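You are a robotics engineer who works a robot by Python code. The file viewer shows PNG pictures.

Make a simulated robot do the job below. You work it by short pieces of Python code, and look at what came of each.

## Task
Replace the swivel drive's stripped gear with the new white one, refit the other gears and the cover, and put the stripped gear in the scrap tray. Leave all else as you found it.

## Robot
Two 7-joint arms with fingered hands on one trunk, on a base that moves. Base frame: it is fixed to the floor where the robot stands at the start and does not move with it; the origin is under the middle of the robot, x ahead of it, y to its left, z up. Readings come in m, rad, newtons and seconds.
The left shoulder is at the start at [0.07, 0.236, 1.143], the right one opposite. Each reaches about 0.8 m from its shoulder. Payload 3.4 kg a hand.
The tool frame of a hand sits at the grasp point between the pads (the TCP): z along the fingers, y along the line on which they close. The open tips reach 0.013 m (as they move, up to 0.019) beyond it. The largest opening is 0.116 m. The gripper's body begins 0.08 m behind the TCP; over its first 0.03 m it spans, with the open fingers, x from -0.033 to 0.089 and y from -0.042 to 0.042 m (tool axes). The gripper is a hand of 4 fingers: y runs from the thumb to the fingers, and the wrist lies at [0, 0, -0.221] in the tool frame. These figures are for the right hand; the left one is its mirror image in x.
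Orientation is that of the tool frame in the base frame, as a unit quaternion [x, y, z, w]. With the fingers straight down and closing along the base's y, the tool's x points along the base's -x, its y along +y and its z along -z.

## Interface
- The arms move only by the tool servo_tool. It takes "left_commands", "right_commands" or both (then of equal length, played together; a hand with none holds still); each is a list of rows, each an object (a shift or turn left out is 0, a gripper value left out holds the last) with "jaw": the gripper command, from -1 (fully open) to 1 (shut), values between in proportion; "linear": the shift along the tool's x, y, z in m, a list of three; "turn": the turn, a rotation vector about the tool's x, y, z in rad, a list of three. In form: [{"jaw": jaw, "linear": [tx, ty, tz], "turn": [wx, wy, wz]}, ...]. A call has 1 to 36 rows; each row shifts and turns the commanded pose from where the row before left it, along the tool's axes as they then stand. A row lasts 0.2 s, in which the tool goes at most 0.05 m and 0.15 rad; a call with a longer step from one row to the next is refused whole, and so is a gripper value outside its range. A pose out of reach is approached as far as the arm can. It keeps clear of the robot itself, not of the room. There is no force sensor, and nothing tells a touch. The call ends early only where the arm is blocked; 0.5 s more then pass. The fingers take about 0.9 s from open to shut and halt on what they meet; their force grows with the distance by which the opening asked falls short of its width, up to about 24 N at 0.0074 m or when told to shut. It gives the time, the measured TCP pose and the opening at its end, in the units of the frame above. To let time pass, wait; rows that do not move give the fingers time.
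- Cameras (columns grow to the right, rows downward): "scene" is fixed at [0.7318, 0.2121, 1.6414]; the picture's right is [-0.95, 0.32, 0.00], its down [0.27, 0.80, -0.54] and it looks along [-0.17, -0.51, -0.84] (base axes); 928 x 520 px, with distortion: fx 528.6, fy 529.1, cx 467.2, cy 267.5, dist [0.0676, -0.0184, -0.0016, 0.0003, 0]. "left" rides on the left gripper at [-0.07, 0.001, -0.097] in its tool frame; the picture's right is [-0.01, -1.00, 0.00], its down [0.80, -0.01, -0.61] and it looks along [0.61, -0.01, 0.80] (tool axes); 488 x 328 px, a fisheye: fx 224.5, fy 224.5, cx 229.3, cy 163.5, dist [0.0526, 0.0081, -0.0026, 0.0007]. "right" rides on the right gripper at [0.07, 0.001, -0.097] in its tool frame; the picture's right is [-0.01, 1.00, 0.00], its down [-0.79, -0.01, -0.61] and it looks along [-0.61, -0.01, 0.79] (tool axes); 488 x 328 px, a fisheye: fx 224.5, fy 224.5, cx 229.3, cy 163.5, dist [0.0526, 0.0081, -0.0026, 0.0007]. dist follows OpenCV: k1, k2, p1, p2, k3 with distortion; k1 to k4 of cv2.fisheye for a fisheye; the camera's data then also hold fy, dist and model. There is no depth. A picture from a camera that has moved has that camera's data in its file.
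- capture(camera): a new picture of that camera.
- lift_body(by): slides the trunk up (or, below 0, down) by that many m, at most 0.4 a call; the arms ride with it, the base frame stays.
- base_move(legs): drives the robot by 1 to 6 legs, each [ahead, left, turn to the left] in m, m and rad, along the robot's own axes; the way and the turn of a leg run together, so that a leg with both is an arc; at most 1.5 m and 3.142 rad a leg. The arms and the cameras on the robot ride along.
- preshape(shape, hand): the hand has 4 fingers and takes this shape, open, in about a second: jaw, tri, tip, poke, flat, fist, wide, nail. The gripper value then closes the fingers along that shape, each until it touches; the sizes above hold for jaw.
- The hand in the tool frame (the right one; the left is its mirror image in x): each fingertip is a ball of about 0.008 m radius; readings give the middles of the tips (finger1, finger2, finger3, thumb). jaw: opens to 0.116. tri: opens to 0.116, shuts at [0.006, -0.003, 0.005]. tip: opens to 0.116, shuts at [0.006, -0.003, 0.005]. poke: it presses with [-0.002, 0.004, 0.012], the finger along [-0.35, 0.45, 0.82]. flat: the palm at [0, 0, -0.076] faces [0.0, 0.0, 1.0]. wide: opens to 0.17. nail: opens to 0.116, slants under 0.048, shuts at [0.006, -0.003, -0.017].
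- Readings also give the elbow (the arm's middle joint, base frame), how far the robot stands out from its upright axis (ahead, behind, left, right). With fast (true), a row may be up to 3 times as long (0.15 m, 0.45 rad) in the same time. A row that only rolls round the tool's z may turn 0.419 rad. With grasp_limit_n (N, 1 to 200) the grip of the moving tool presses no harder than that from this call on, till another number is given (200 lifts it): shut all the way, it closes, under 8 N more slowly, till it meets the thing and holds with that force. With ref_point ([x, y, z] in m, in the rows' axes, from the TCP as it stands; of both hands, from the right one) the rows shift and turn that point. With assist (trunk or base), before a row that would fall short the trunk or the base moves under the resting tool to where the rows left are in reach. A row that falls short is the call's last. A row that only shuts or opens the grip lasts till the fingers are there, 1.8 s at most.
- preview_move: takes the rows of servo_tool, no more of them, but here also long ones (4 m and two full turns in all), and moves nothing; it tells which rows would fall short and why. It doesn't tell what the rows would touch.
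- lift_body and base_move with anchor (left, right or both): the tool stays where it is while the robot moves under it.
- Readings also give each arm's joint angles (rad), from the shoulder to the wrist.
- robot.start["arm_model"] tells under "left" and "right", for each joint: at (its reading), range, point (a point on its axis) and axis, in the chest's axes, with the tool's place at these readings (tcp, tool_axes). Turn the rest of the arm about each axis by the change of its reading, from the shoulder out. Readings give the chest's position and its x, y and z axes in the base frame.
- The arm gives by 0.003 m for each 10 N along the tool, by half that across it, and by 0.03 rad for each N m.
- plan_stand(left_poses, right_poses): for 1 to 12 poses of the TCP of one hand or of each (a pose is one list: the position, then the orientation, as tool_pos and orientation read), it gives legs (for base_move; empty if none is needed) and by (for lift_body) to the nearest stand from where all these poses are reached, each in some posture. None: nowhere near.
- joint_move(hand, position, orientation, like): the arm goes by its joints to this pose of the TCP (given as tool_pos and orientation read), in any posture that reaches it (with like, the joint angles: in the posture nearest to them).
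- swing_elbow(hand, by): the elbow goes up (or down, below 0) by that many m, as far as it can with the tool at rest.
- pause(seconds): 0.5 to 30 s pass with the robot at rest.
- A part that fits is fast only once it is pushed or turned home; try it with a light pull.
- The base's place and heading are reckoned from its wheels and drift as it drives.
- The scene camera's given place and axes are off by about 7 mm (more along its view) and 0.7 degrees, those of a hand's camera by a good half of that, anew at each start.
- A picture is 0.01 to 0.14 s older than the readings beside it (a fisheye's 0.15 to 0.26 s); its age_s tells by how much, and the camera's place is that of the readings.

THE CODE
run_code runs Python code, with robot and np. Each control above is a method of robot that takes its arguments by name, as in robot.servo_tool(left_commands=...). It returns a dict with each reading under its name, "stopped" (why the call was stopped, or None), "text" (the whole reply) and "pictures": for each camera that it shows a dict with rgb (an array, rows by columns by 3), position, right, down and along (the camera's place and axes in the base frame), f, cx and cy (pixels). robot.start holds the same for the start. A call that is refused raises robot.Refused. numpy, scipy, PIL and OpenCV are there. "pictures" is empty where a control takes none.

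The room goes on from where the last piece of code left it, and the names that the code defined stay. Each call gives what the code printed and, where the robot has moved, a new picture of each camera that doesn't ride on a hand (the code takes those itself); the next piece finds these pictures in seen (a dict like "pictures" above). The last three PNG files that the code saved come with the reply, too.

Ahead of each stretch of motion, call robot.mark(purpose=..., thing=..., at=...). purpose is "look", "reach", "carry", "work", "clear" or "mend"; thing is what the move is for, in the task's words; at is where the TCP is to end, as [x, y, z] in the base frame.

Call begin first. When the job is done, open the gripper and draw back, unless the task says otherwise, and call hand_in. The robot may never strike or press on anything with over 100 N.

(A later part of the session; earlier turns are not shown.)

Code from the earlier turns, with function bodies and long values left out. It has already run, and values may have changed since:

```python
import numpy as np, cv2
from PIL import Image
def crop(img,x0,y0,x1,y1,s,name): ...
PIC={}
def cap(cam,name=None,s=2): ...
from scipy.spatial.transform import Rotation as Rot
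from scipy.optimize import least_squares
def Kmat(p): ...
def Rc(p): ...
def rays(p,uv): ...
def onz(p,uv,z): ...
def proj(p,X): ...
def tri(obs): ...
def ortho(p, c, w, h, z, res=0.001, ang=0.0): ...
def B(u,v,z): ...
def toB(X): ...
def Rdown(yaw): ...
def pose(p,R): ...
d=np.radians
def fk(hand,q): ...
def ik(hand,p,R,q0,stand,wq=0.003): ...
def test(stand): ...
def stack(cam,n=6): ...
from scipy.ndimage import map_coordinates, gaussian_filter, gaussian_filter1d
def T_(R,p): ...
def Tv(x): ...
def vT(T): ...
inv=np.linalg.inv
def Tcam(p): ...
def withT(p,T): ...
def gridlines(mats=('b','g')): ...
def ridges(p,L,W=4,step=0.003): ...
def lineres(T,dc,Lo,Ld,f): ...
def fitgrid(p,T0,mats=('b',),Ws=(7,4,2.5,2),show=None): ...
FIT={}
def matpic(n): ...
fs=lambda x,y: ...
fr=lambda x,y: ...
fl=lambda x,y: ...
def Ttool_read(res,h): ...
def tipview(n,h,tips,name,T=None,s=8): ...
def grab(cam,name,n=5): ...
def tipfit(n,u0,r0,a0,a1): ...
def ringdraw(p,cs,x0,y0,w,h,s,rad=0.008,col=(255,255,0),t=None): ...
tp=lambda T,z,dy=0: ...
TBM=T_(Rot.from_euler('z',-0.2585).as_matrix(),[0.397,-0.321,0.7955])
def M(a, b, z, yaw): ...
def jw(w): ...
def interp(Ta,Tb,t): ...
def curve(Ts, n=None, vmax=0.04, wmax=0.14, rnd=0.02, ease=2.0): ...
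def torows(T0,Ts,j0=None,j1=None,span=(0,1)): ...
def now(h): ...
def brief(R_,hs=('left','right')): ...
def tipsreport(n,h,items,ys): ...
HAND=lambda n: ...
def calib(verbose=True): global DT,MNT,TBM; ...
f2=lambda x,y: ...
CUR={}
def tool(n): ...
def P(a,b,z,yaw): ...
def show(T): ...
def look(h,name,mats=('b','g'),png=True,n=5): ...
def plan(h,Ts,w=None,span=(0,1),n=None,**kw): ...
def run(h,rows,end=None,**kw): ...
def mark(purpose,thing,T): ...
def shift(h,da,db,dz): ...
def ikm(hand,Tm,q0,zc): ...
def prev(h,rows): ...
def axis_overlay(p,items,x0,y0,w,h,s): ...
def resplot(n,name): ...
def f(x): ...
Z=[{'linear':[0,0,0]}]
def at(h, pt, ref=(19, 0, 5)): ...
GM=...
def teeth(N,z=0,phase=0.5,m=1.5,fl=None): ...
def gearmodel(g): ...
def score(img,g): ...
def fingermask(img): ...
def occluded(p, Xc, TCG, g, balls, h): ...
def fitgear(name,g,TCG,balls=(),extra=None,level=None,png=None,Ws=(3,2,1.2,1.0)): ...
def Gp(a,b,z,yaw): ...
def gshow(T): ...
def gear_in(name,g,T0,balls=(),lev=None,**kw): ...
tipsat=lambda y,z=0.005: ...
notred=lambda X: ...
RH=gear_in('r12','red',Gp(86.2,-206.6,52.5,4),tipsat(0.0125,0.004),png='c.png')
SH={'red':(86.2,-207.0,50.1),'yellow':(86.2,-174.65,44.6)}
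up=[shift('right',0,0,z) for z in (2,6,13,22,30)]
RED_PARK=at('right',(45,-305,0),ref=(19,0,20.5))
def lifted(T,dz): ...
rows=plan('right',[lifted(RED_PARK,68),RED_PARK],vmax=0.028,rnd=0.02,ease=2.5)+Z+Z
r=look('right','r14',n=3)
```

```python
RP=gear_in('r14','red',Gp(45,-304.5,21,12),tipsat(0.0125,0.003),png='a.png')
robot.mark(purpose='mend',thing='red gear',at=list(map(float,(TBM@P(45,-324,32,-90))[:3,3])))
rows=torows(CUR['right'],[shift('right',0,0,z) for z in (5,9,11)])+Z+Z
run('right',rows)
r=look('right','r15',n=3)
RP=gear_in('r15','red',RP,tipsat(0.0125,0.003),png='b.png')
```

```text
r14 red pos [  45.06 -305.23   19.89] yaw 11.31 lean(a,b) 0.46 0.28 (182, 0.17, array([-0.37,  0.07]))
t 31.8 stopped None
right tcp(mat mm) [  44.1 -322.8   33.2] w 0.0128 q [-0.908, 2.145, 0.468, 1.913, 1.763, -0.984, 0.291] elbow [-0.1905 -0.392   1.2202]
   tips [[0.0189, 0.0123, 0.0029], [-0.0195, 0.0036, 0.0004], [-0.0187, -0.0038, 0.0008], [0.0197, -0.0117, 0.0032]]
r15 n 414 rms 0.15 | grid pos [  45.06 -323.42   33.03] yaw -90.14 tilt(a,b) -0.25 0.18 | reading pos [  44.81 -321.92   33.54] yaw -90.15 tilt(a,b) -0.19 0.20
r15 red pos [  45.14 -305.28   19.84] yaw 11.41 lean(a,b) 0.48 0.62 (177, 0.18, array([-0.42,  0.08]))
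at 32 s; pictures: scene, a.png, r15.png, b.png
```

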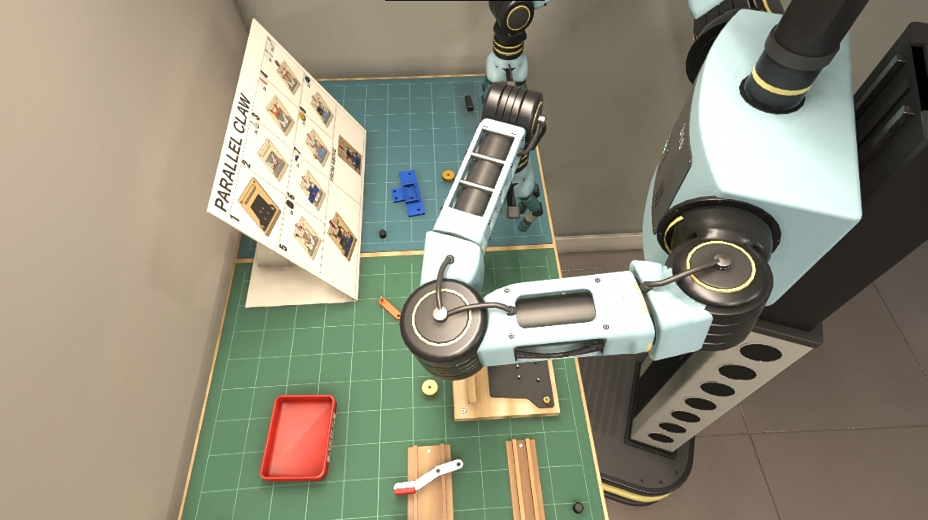

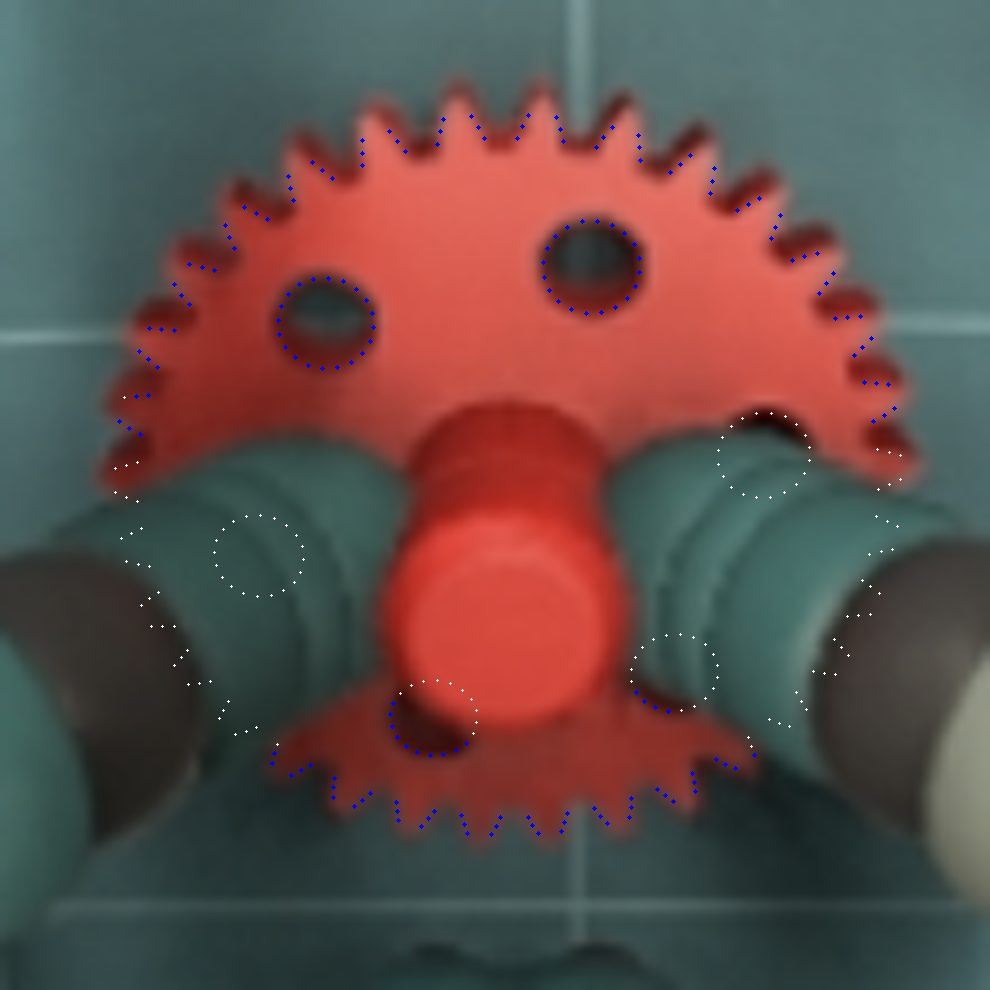

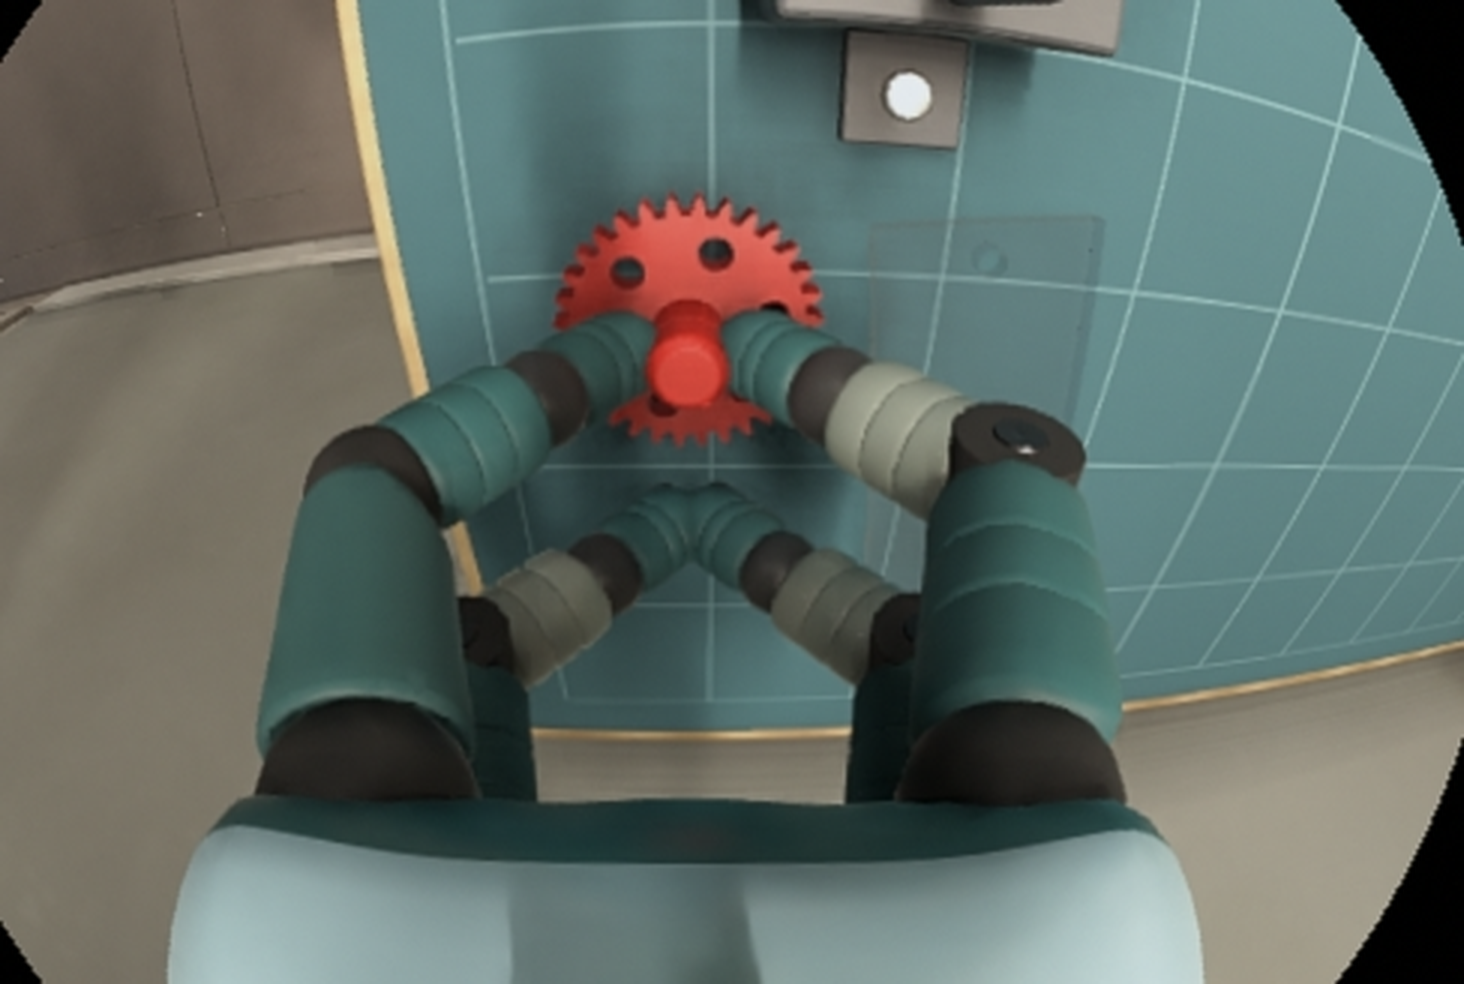

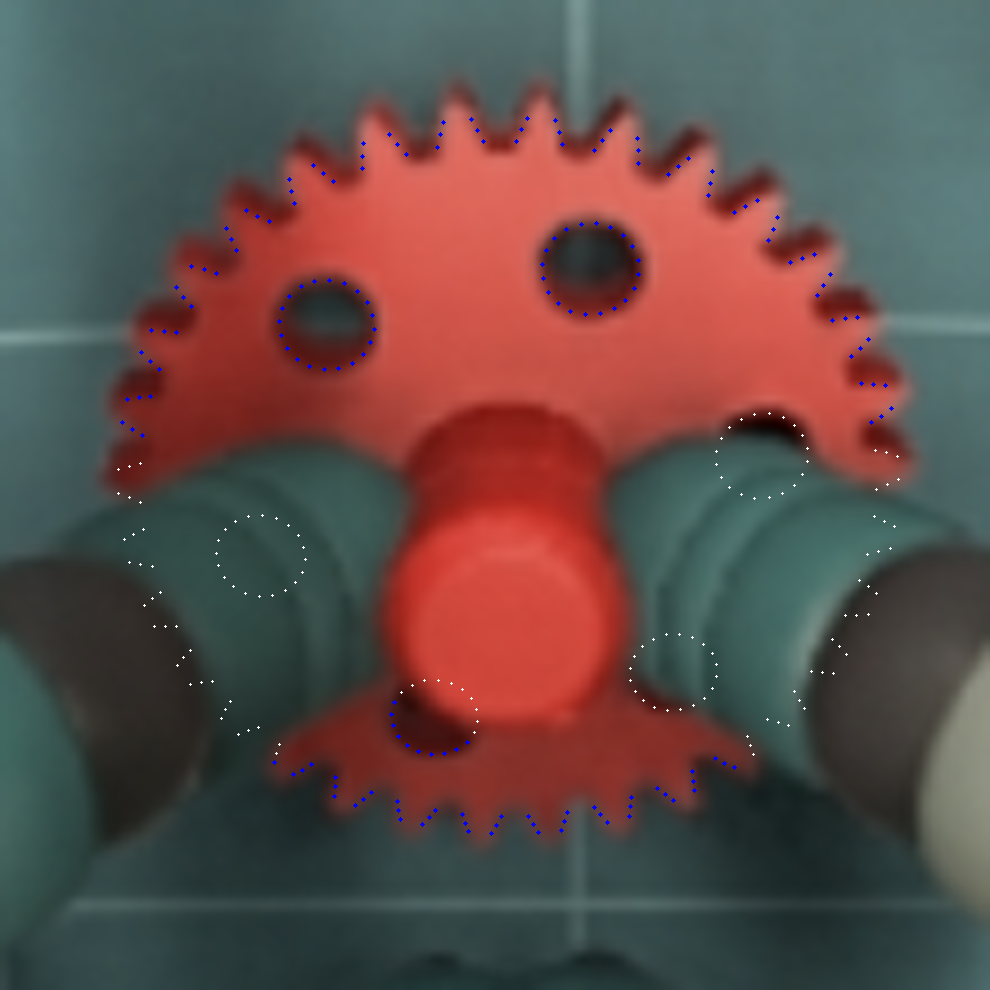

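```python
tiles=[]
for n in ('r2','r3','r11','r15'):
    im=PIC[n]['rgb']; t=cv2.resize(im[95:200,150:310],None,fx=5,fy=5,interpolation=cv2.INTER_CUBIC); tiles.append(np.clip(255*(t/255.)**0.7*1.1,0,255).astype(np.uint8))
Image.fromarray(np.vstack([np.hstack(tiles[:2]),np.hstack(tiles[2:])])).save('a.png')
s=grab('scene','s2',8); 
t1=cv2.resize(s['rgb'][175:240,495:560],None,fx=12,fy=12,interpolation=cv2.INTER_CUBIC)
t2=cv2.resize(PIC['r0']['rgb'][205:270,423:488],None,fx=12,fy=12,interpolation=cv2.INTER_CUBIC)
Image.fromarray(np.hstack([t1,t2])).save('b.png')
t1=cv2.resize(PIC['l0']['rgb'][215:280,423:488],None,fx=12,fy=12,interpolation=cv2.INTER_CUBIC)
t2=cv2.resize(PIC['s1']['rgb'][15:80,560:625],None,fx=12,fy=12,interpolation=cv2.INTER_CUBIC)
Image.fromarray(np.hstack([t1,t2])).save('c.png')
```

```text
at 32 s; pictures: a.png, b.png, c.png
```

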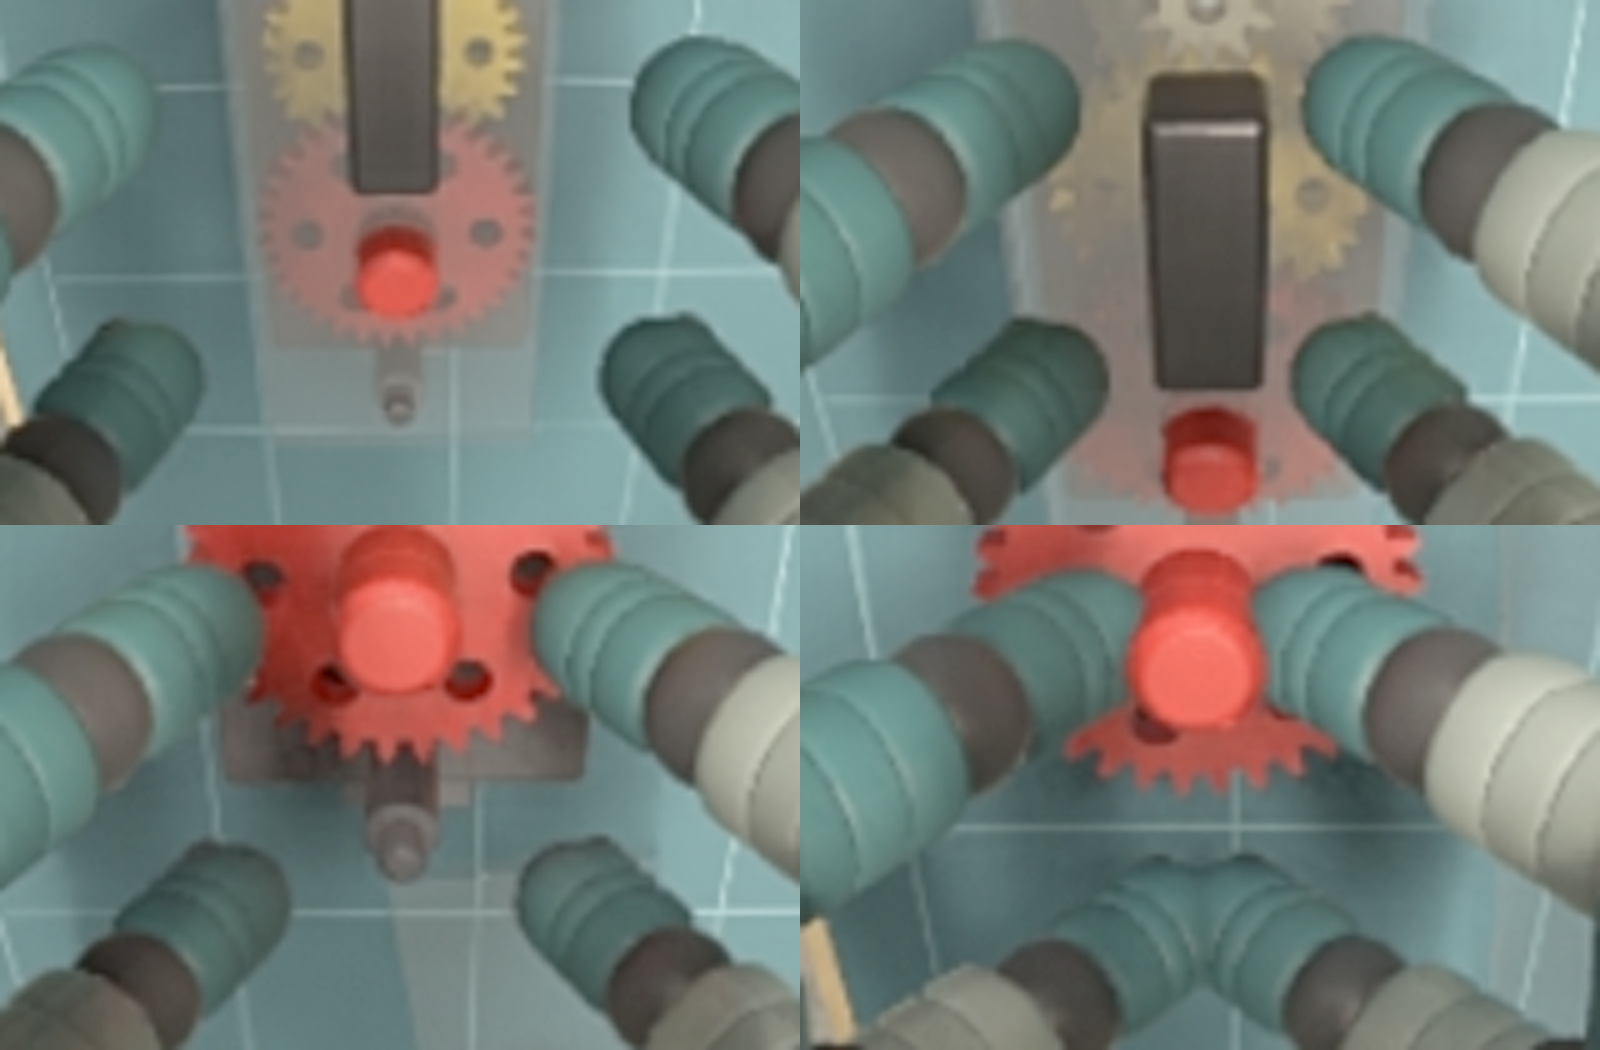

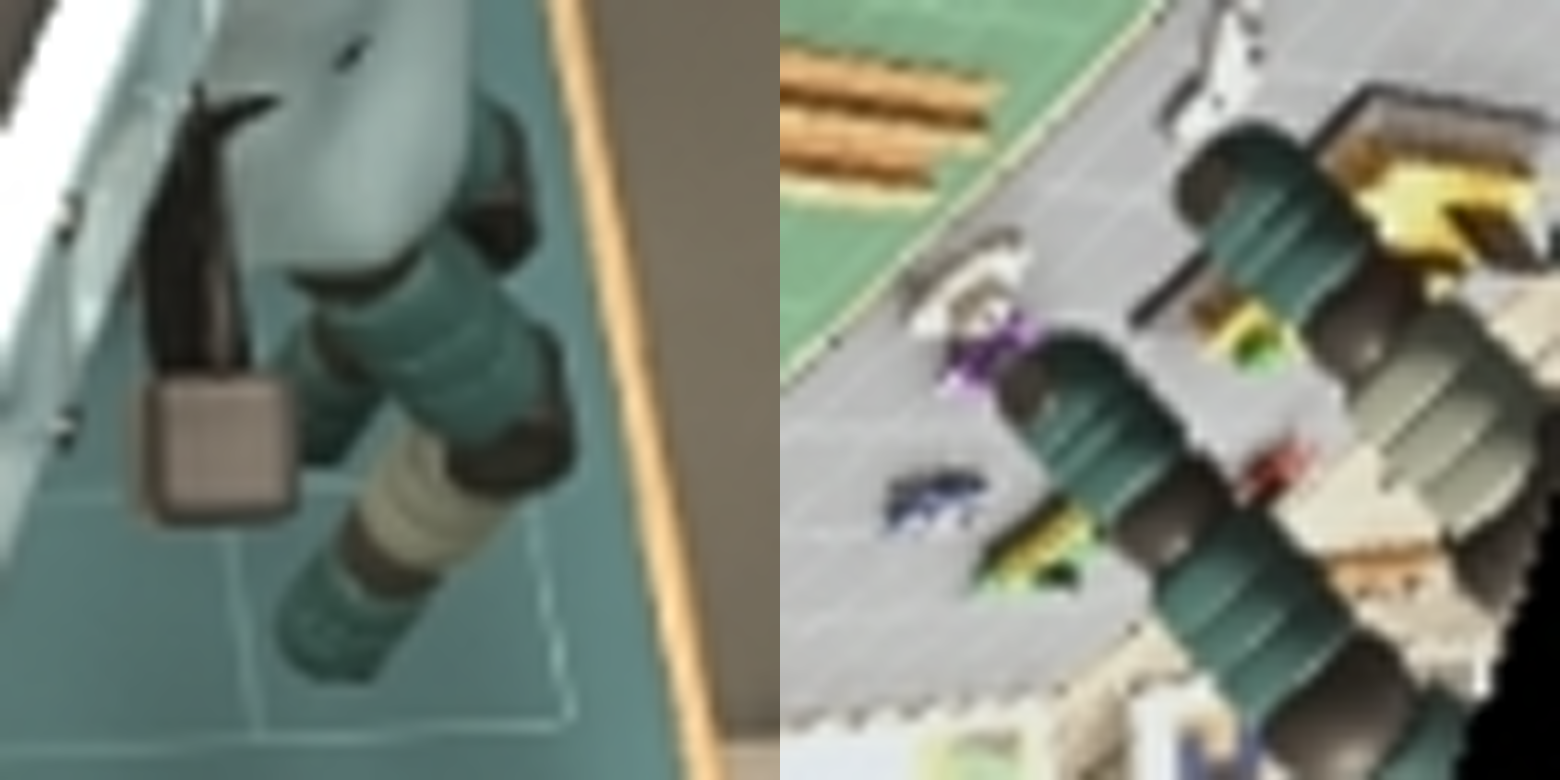

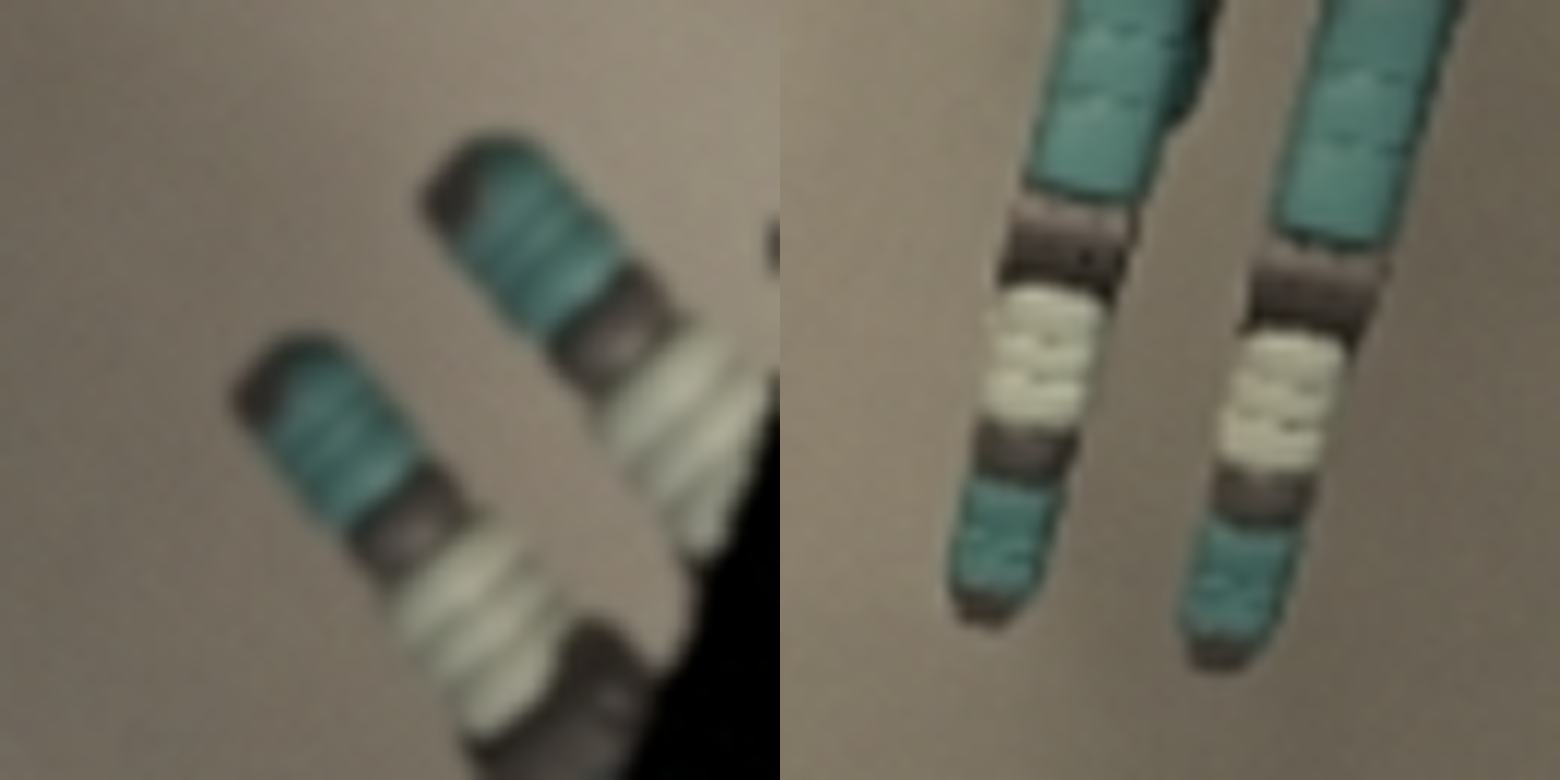

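```python
mark('clear','red gear',P(45,-323,70,-90))
run('right',[{'jaw':jw(0.03)}])
mark('reach','yellow gear',P(86.2,-193.7,47,-90))
CUR['right'][2,3]=0.0315
G=at('right',(86.2,-174.65,42.0))
rows=plan('right',[shift('right',0,0,48),lifted(G,38),lifted(G,12)],w=0.06,span=(0.15,0.6),vmax=0.033,rnd=0.018,ease=2)+Z+Z
if prev('right',rows): run('right',rows)
r=look('right','r16',n=3)
YP=gear_in('r16','yellow',Gp(86.2,-174.65,44,-4.4),tipsat(0.038),png='a.png')
```

```text
t 33.5 stopped None
right tcp(mat mm) [  45.1 -322.2   32.7] w 0.0297 q [-0.908, 2.145, 0.466, 1.915, 1.761, -0.983, 0.293] elbow [-0.1905 -0.392   1.2202]
   tips [[0.0192, 0.0228, 0.0041], [-0.0188, 0.0141, 0.0019], [-0.0191, -0.0144, 0.0023], [0.0195, -0.0244, 0.0039]]
preview: every row is in reach
t 35.8 stopped None
right tcp(mat mm) [  84.8 -192.7   60. ] w 0.0597 q [-0.958, 2.485, 0.653, 2.012, 1.855, -0.944, 0.667] elbow [-0.1069 -0.3499  1.2554]
   tips [[0.0187, 0.0377, 0.005], [-0.0191, 0.0376, 0.005], [-0.0193, -0.0382, 0.0053], [0.0192, -0.0385, 0.0045]]
r16 n 381 rms 0.20 | grid pos [  85.18 -194.23   60.65] yaw -90.11 tilt(a,b) -0.43 0.01 | reading pos [  85.39 -191.68   58.37] yaw -90.12 tilt(a,b) -0.22 0.16
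r16 yellow pos [  86.08 -174.73   44.5 ] yaw -4.54 lean(a,b) 0.48 -0.10 (272, 0.18, array([-0.08, -0.15]))
at 36 s; pictures: scene, r16.png, a.png
```

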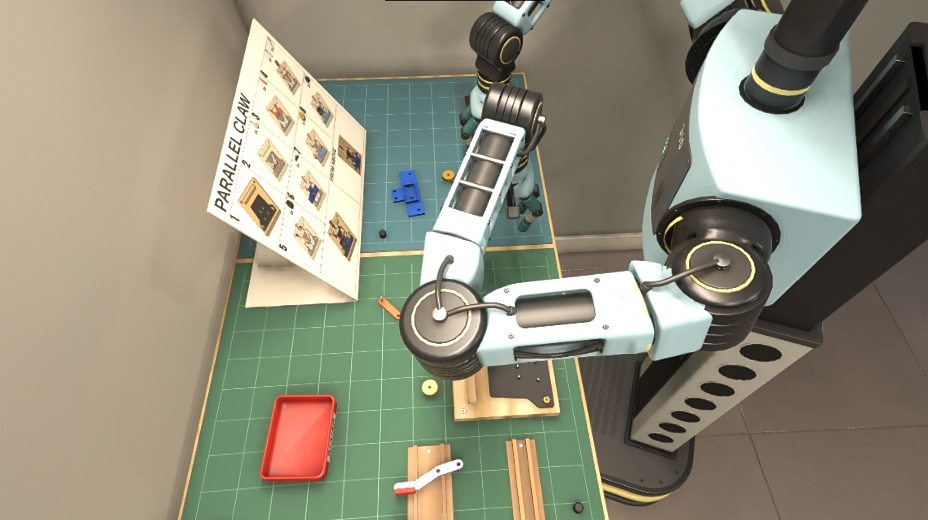

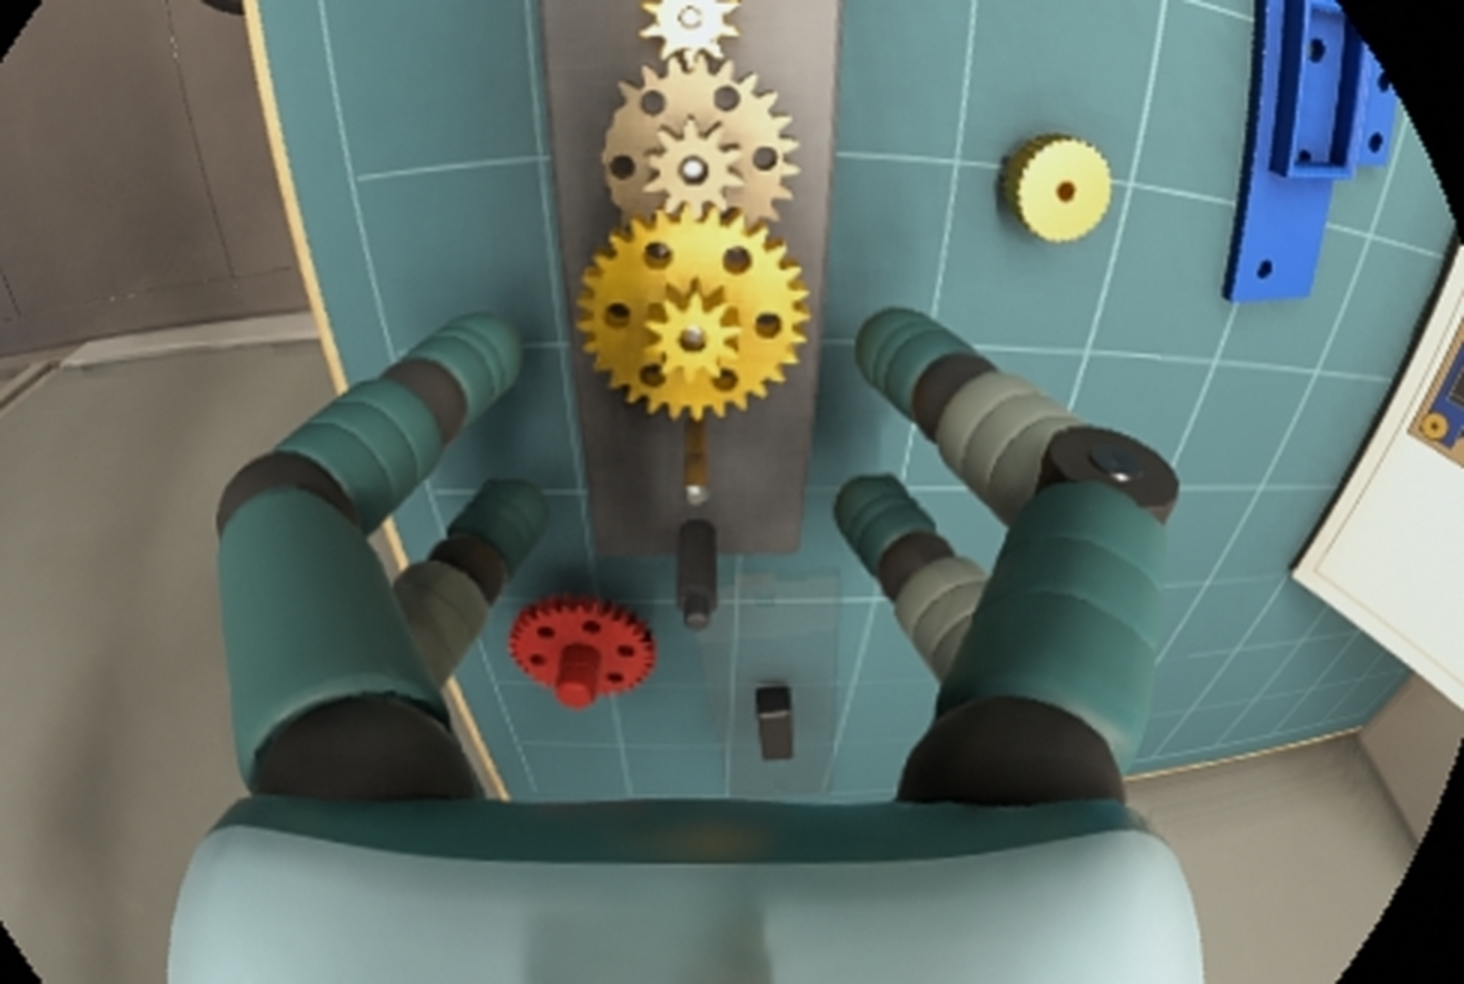

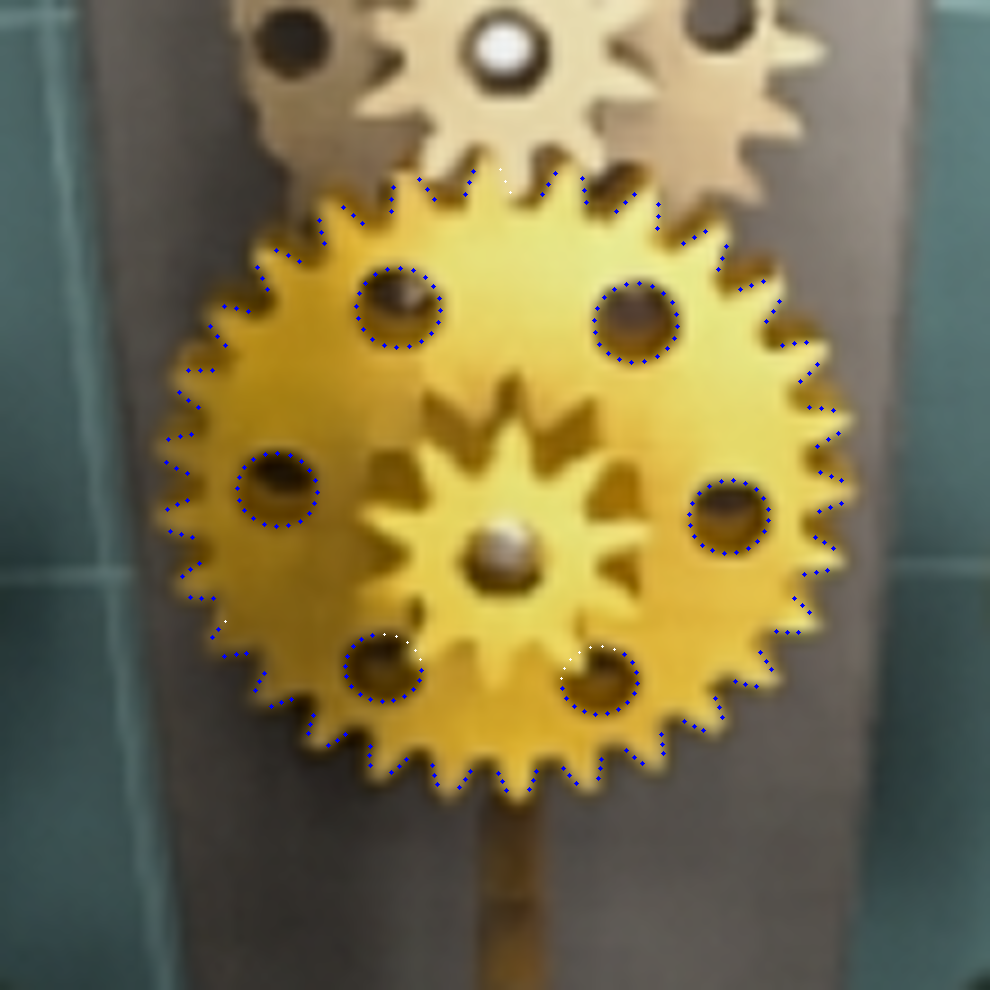

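```python
def pinch(pt,yaw,h='right',ref=(19,0,5),keep=True):
    # orientation: present one turned about the vertical to this yaw (keeps the small tilt)
    R0=CUR[h][:3,:3]; y0=Rot.from_matrix(R0@np.diag([-1.,1,-1])).as_euler('zyx')[0]
    R=Rot.from_euler('z',d(yaw)-y0).as_matrix()@R0 if keep else Rdown(d(yaw))
    return T_(R,np.array(pt)/1000-R@(np.array(ref)/1000))
G=pinch((86.15,-174.7,42.3),-94.5); print(show(G))
run('right',plan('right',[G],w=0.054,n=3)+Z+Z+Z)
r=look('right','r17',n=3)
print('pinch point',(CUR['right']@np.r_[0.019,0,0.005,1])[:3]*1000)
YP=gear_in('r17','yellow',YP,tipsat(0.035))
```

```text
pos [  84.7  -193.65   47.3 ] yaw -94.50 tilt(a,b) -0.42 0.04
t 37.3 stopped None
right tcp(mat mm) [  84.3 -191.8   46.3] w 0.0542 q [-0.986, 2.505, 0.639, 2.002, 1.841, -0.909, 0.745] elbow [-0.1009 -0.3467  1.2516]
   tips [[0.0193, 0.035, 0.004], [-0.0188, 0.0348, 0.004], [-0.0192, -0.0344, 0.0035], [0.0187, -0.0353, 0.0059]]
r17 n 405 rms 0.19 | grid pos [  84.85 -192.81   45.85] yaw -94.14 tilt(a,b) -0.35 0.26 | reading pos [  84.22 -192.28   46.79] yaw -94.23 tilt(a,b) -0.39 0.26
pinch point [  86.1922 -173.8382   40.9271]
r17 yellow pos [  86.04 -174.61   44.55] yaw -4.49 lean(a,b) 0.03 0.07 (273, 0.17, array([-0.05, -0.22]))
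at 37 s; pictures: scene, r17.png
```

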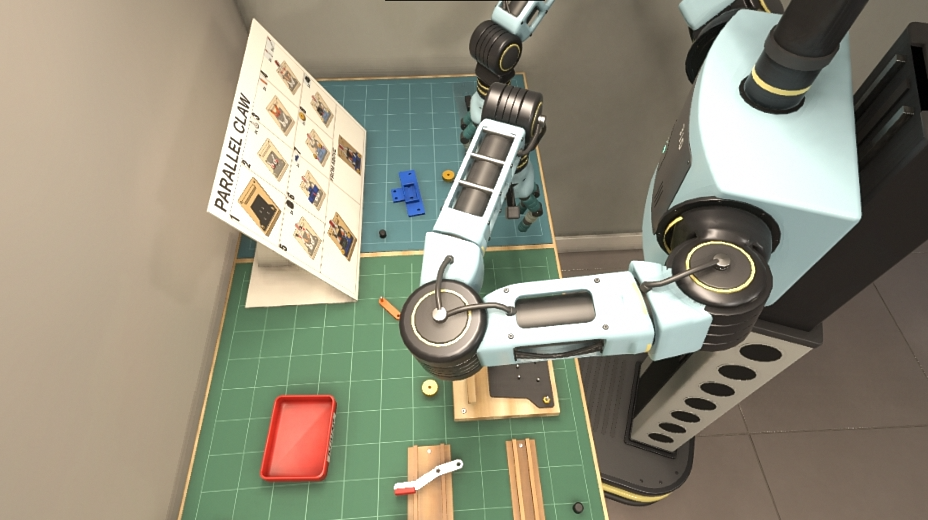

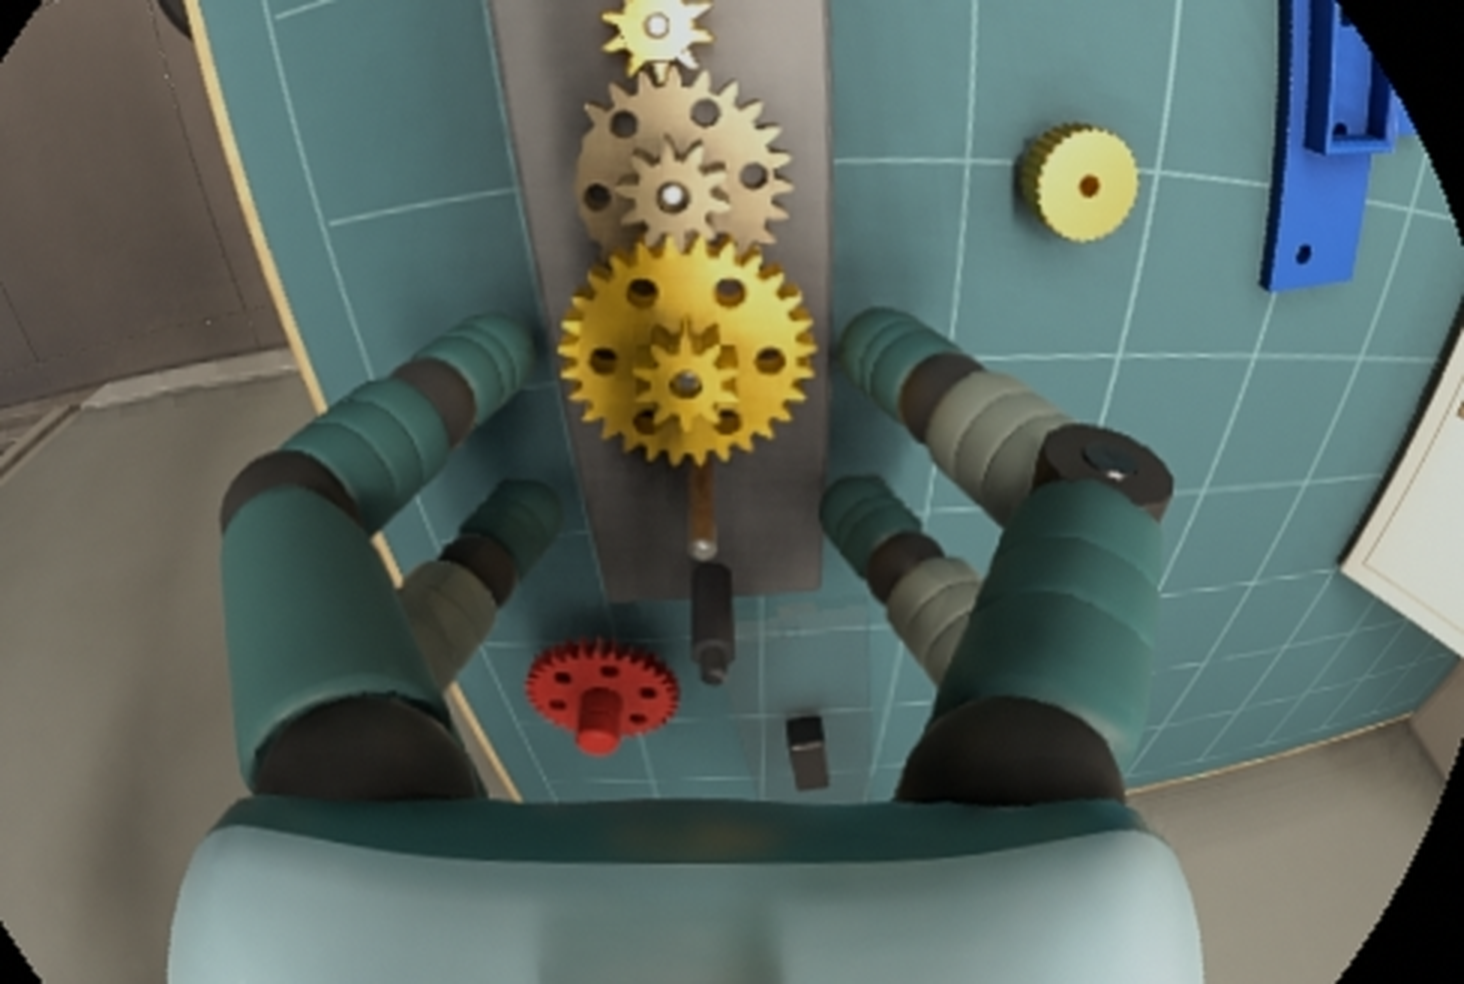

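```python
rows=torows(CUR['right'],[shift('right',0,-0.8,1.8)])+[{'jaw':jw(0.040)}]
run('right',rows,grasp_limit_n=8)
r=look('right','r18',n=3)
print('pinch point',(CUR['right']@np.r_[0.019,0,0.005,1])[:3]*1000)
YH=gear_in('r18','yellow',YP,tipsat(0.029),png='a.png'); print('in tool',(inv(CUR['right'])@YH)[:3,3]*1000)
BP=gear_in('r17','beige',Gp(86,-146,36.5,3.5),tipsat(0.035),extra=lambda X:(X[:,1]>-5)&((X[:,0]>-12)|(np.hypot(X[:,0],X[:,1])<16)),png='b.png')
```

```text
t 38.9 stopped None
right tcp(mat mm) [  84.4 -192.9   46.8] w 0.0377 q [-0.983, 2.503, 0.639, 2.0, 1.843, -0.913, 0.74] elbow [-0.1031 -0.3468  1.253 ]
   tips [[0.0183, 0.0275, 0.0034], [-0.0187, 0.0201, 0.0032], [-0.0194, -0.0198, 0.0028], [0.0193, -0.0276, 0.004]]
r18 n 393 rms 0.18 | grid pos [  85.04 -193.84   46.99] yaw -94.12 tilt(a,b) -0.34 0.26 | reading pos [  85.56 -191.87   47.88] yaw -94.11 tilt(a,b) -0.36 0.27
pinch point [  86.3766 -174.8681   42.0673]
r18 yellow pos [  86.25 -174.5    44.88] yaw -3.89 lean(a,b) 0.06 0.32 (245, 0.17, array([-0.12, -0.18]))
in tool [19.369  -0.1729  2.1899]
r17 beige pos [  86.58 -145.69   38.14] yaw 2.79 lean(a,b) 0.77 -0.93 (137, 0.15, array([-0.01, -0.4 ]))
at 39 s; pictures: scene, r18.png, a.png, b.png
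```

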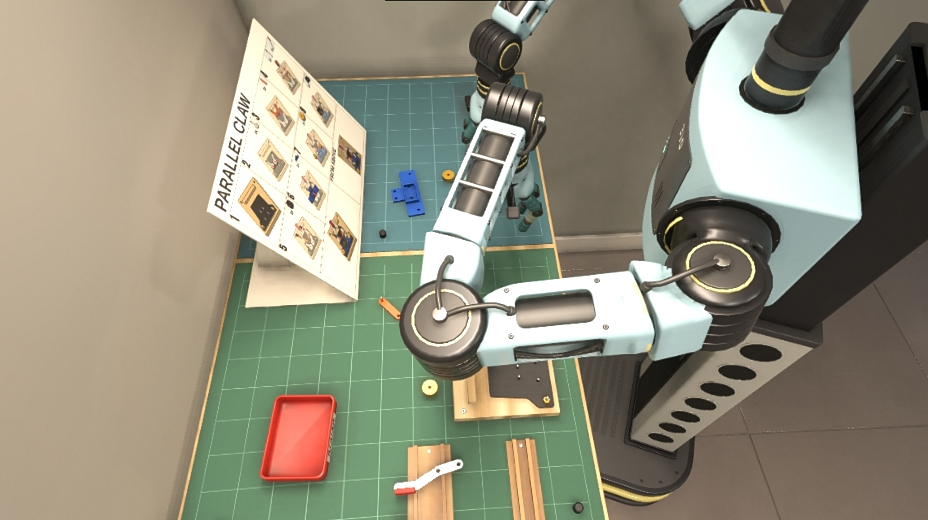

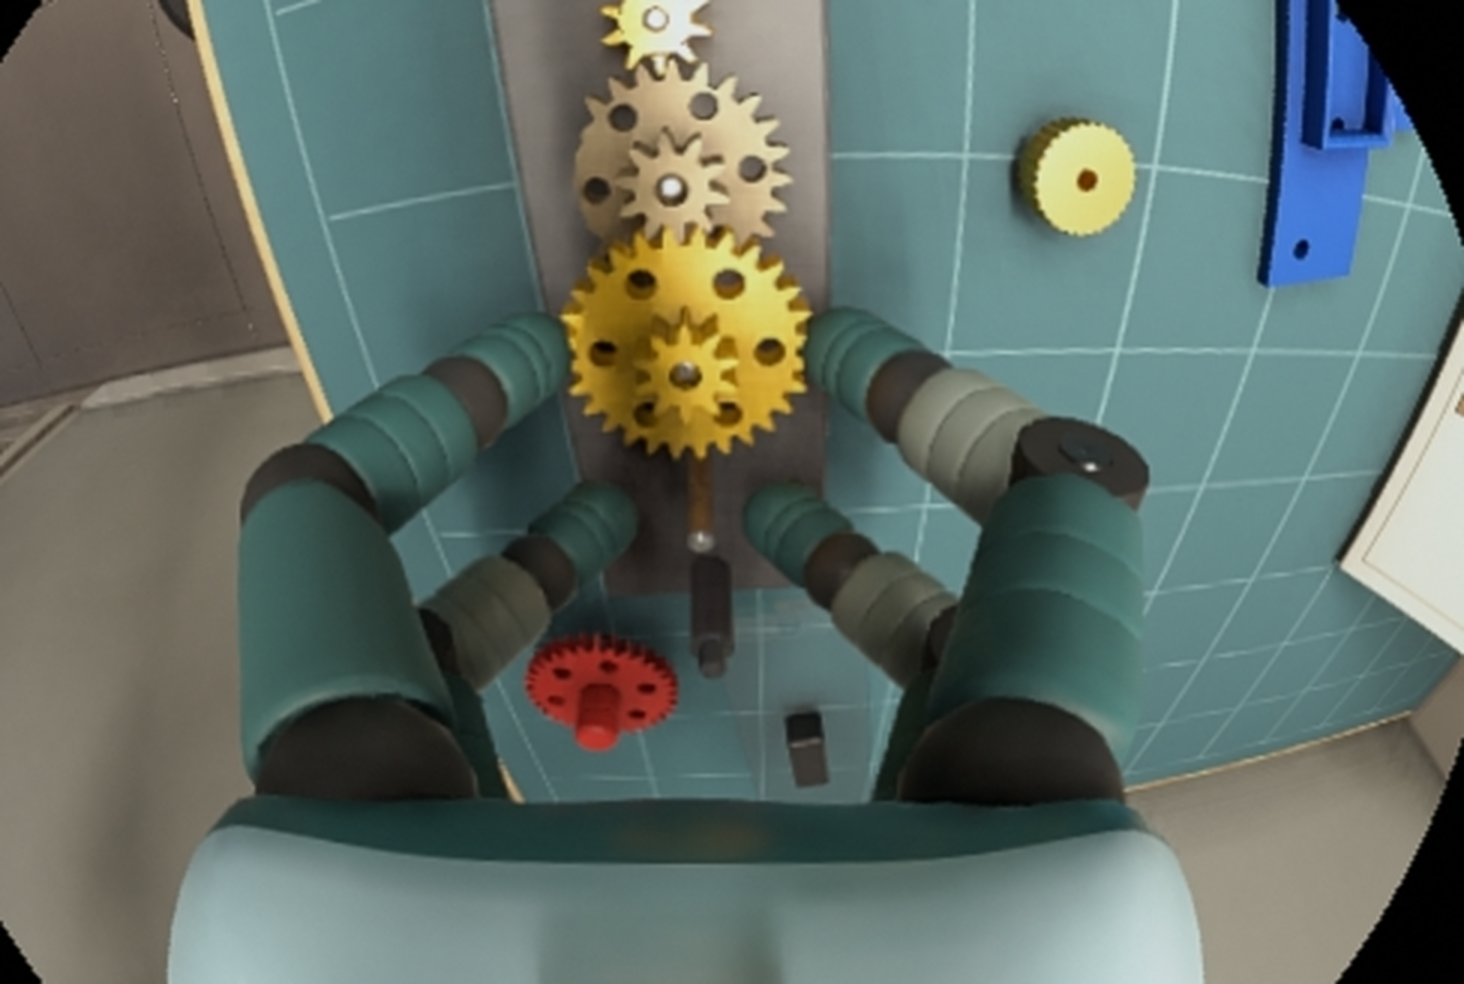

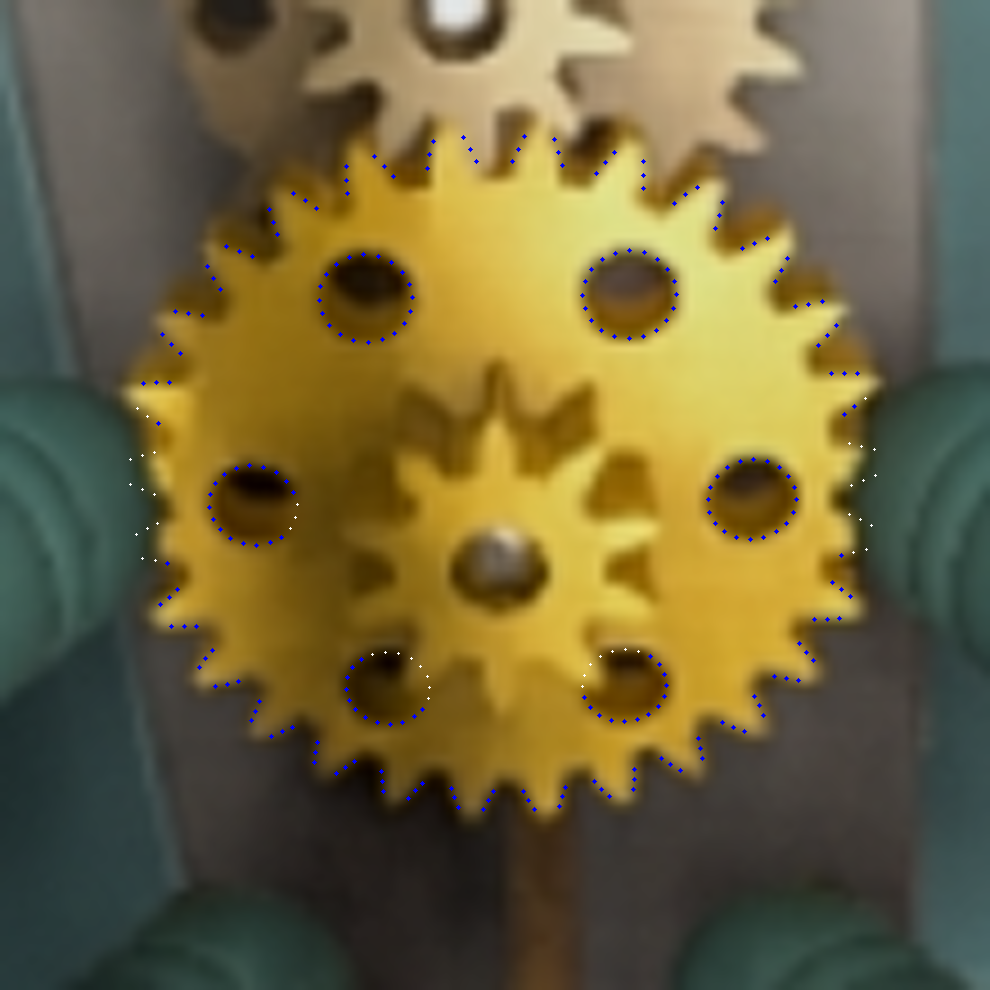

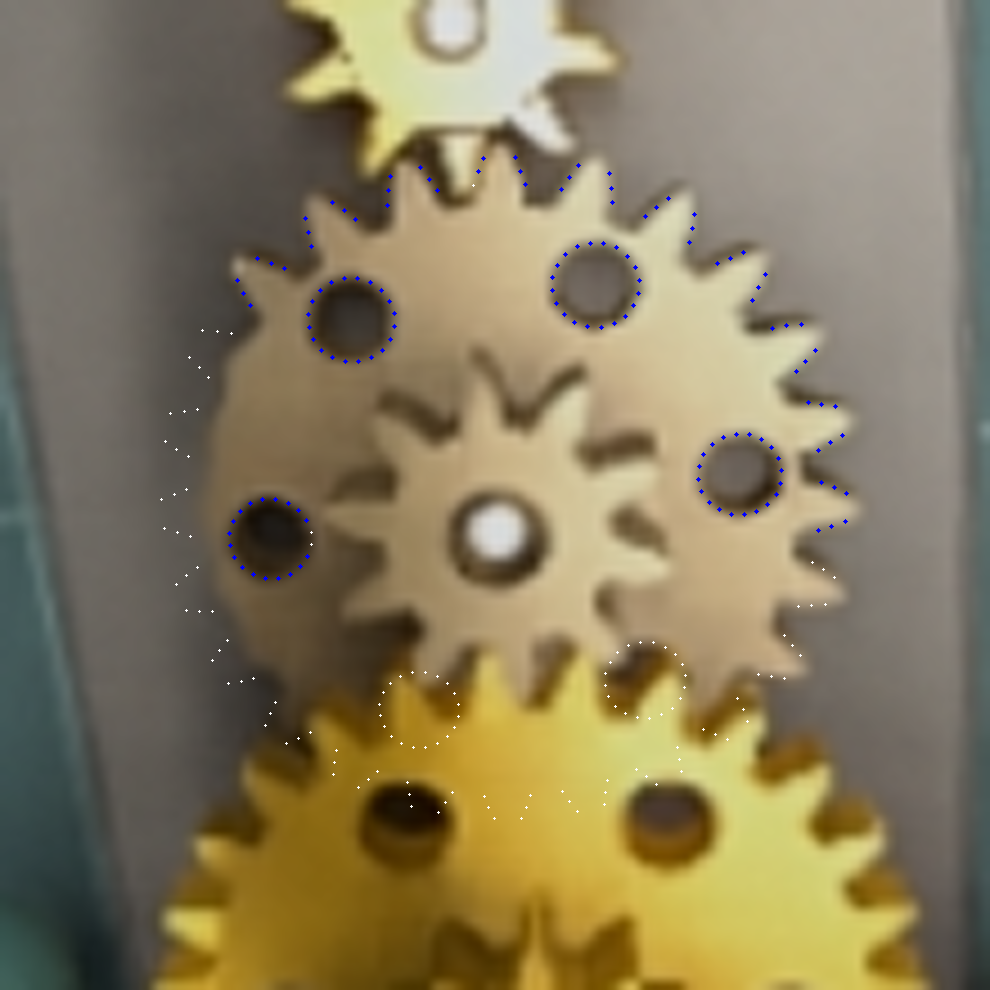

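```python
SH['yellow']=(86.1,-174.62,44.55)
YT=inv(CUR['right'])@YH
mark('carry','yellow gear',P(86,-370,75,-94))
rows=torows(CUR['right'],[shift('right',0,0,z) for z in (2,6,13,22,32,40,44)])
run('right',rows)
r=look('right','r19',n=3)
YH=gear_in('r19','yellow',CUR['right']@YT,tipsat(0.029)); YT=inv(CUR['right'])@YH; print('in tool',YT[:3,3]*1000)
```

```text
t 40.8 stopped None
right tcp(mat mm) [  84.7 -191.7   90.8] w 0.04 q [-0.881, 2.459, 0.677, 2.028, 1.923, -1.012, 0.7] elbow [-0.1217 -0.3505  1.2695]
   tips [[0.019, 0.0288, 0.0054], [-0.019, 0.0273, 0.0039], [-0.0186, -0.0268, 0.0042], [0.019, -0.0286, 0.0047]]
r19 n 444 rms 0.19 | grid pos [  85.15 -193.84   89.22] yaw -94.11 tilt(a,b) -0.25 0.26 | reading pos [  86.49 -192.14   91.29] yaw -94.24 tilt(a,b) -0.33 0.17
r19 yellow pos [  86.9  -174.57   85.95] yaw -3.96 lean(a,b) 0.46 -0.11 (252, 0.17, array([-0.17, -0.13]))
in tool [19.3309  0.3796  3.3436]
at 41 s; pictures: scene, r19.png
```

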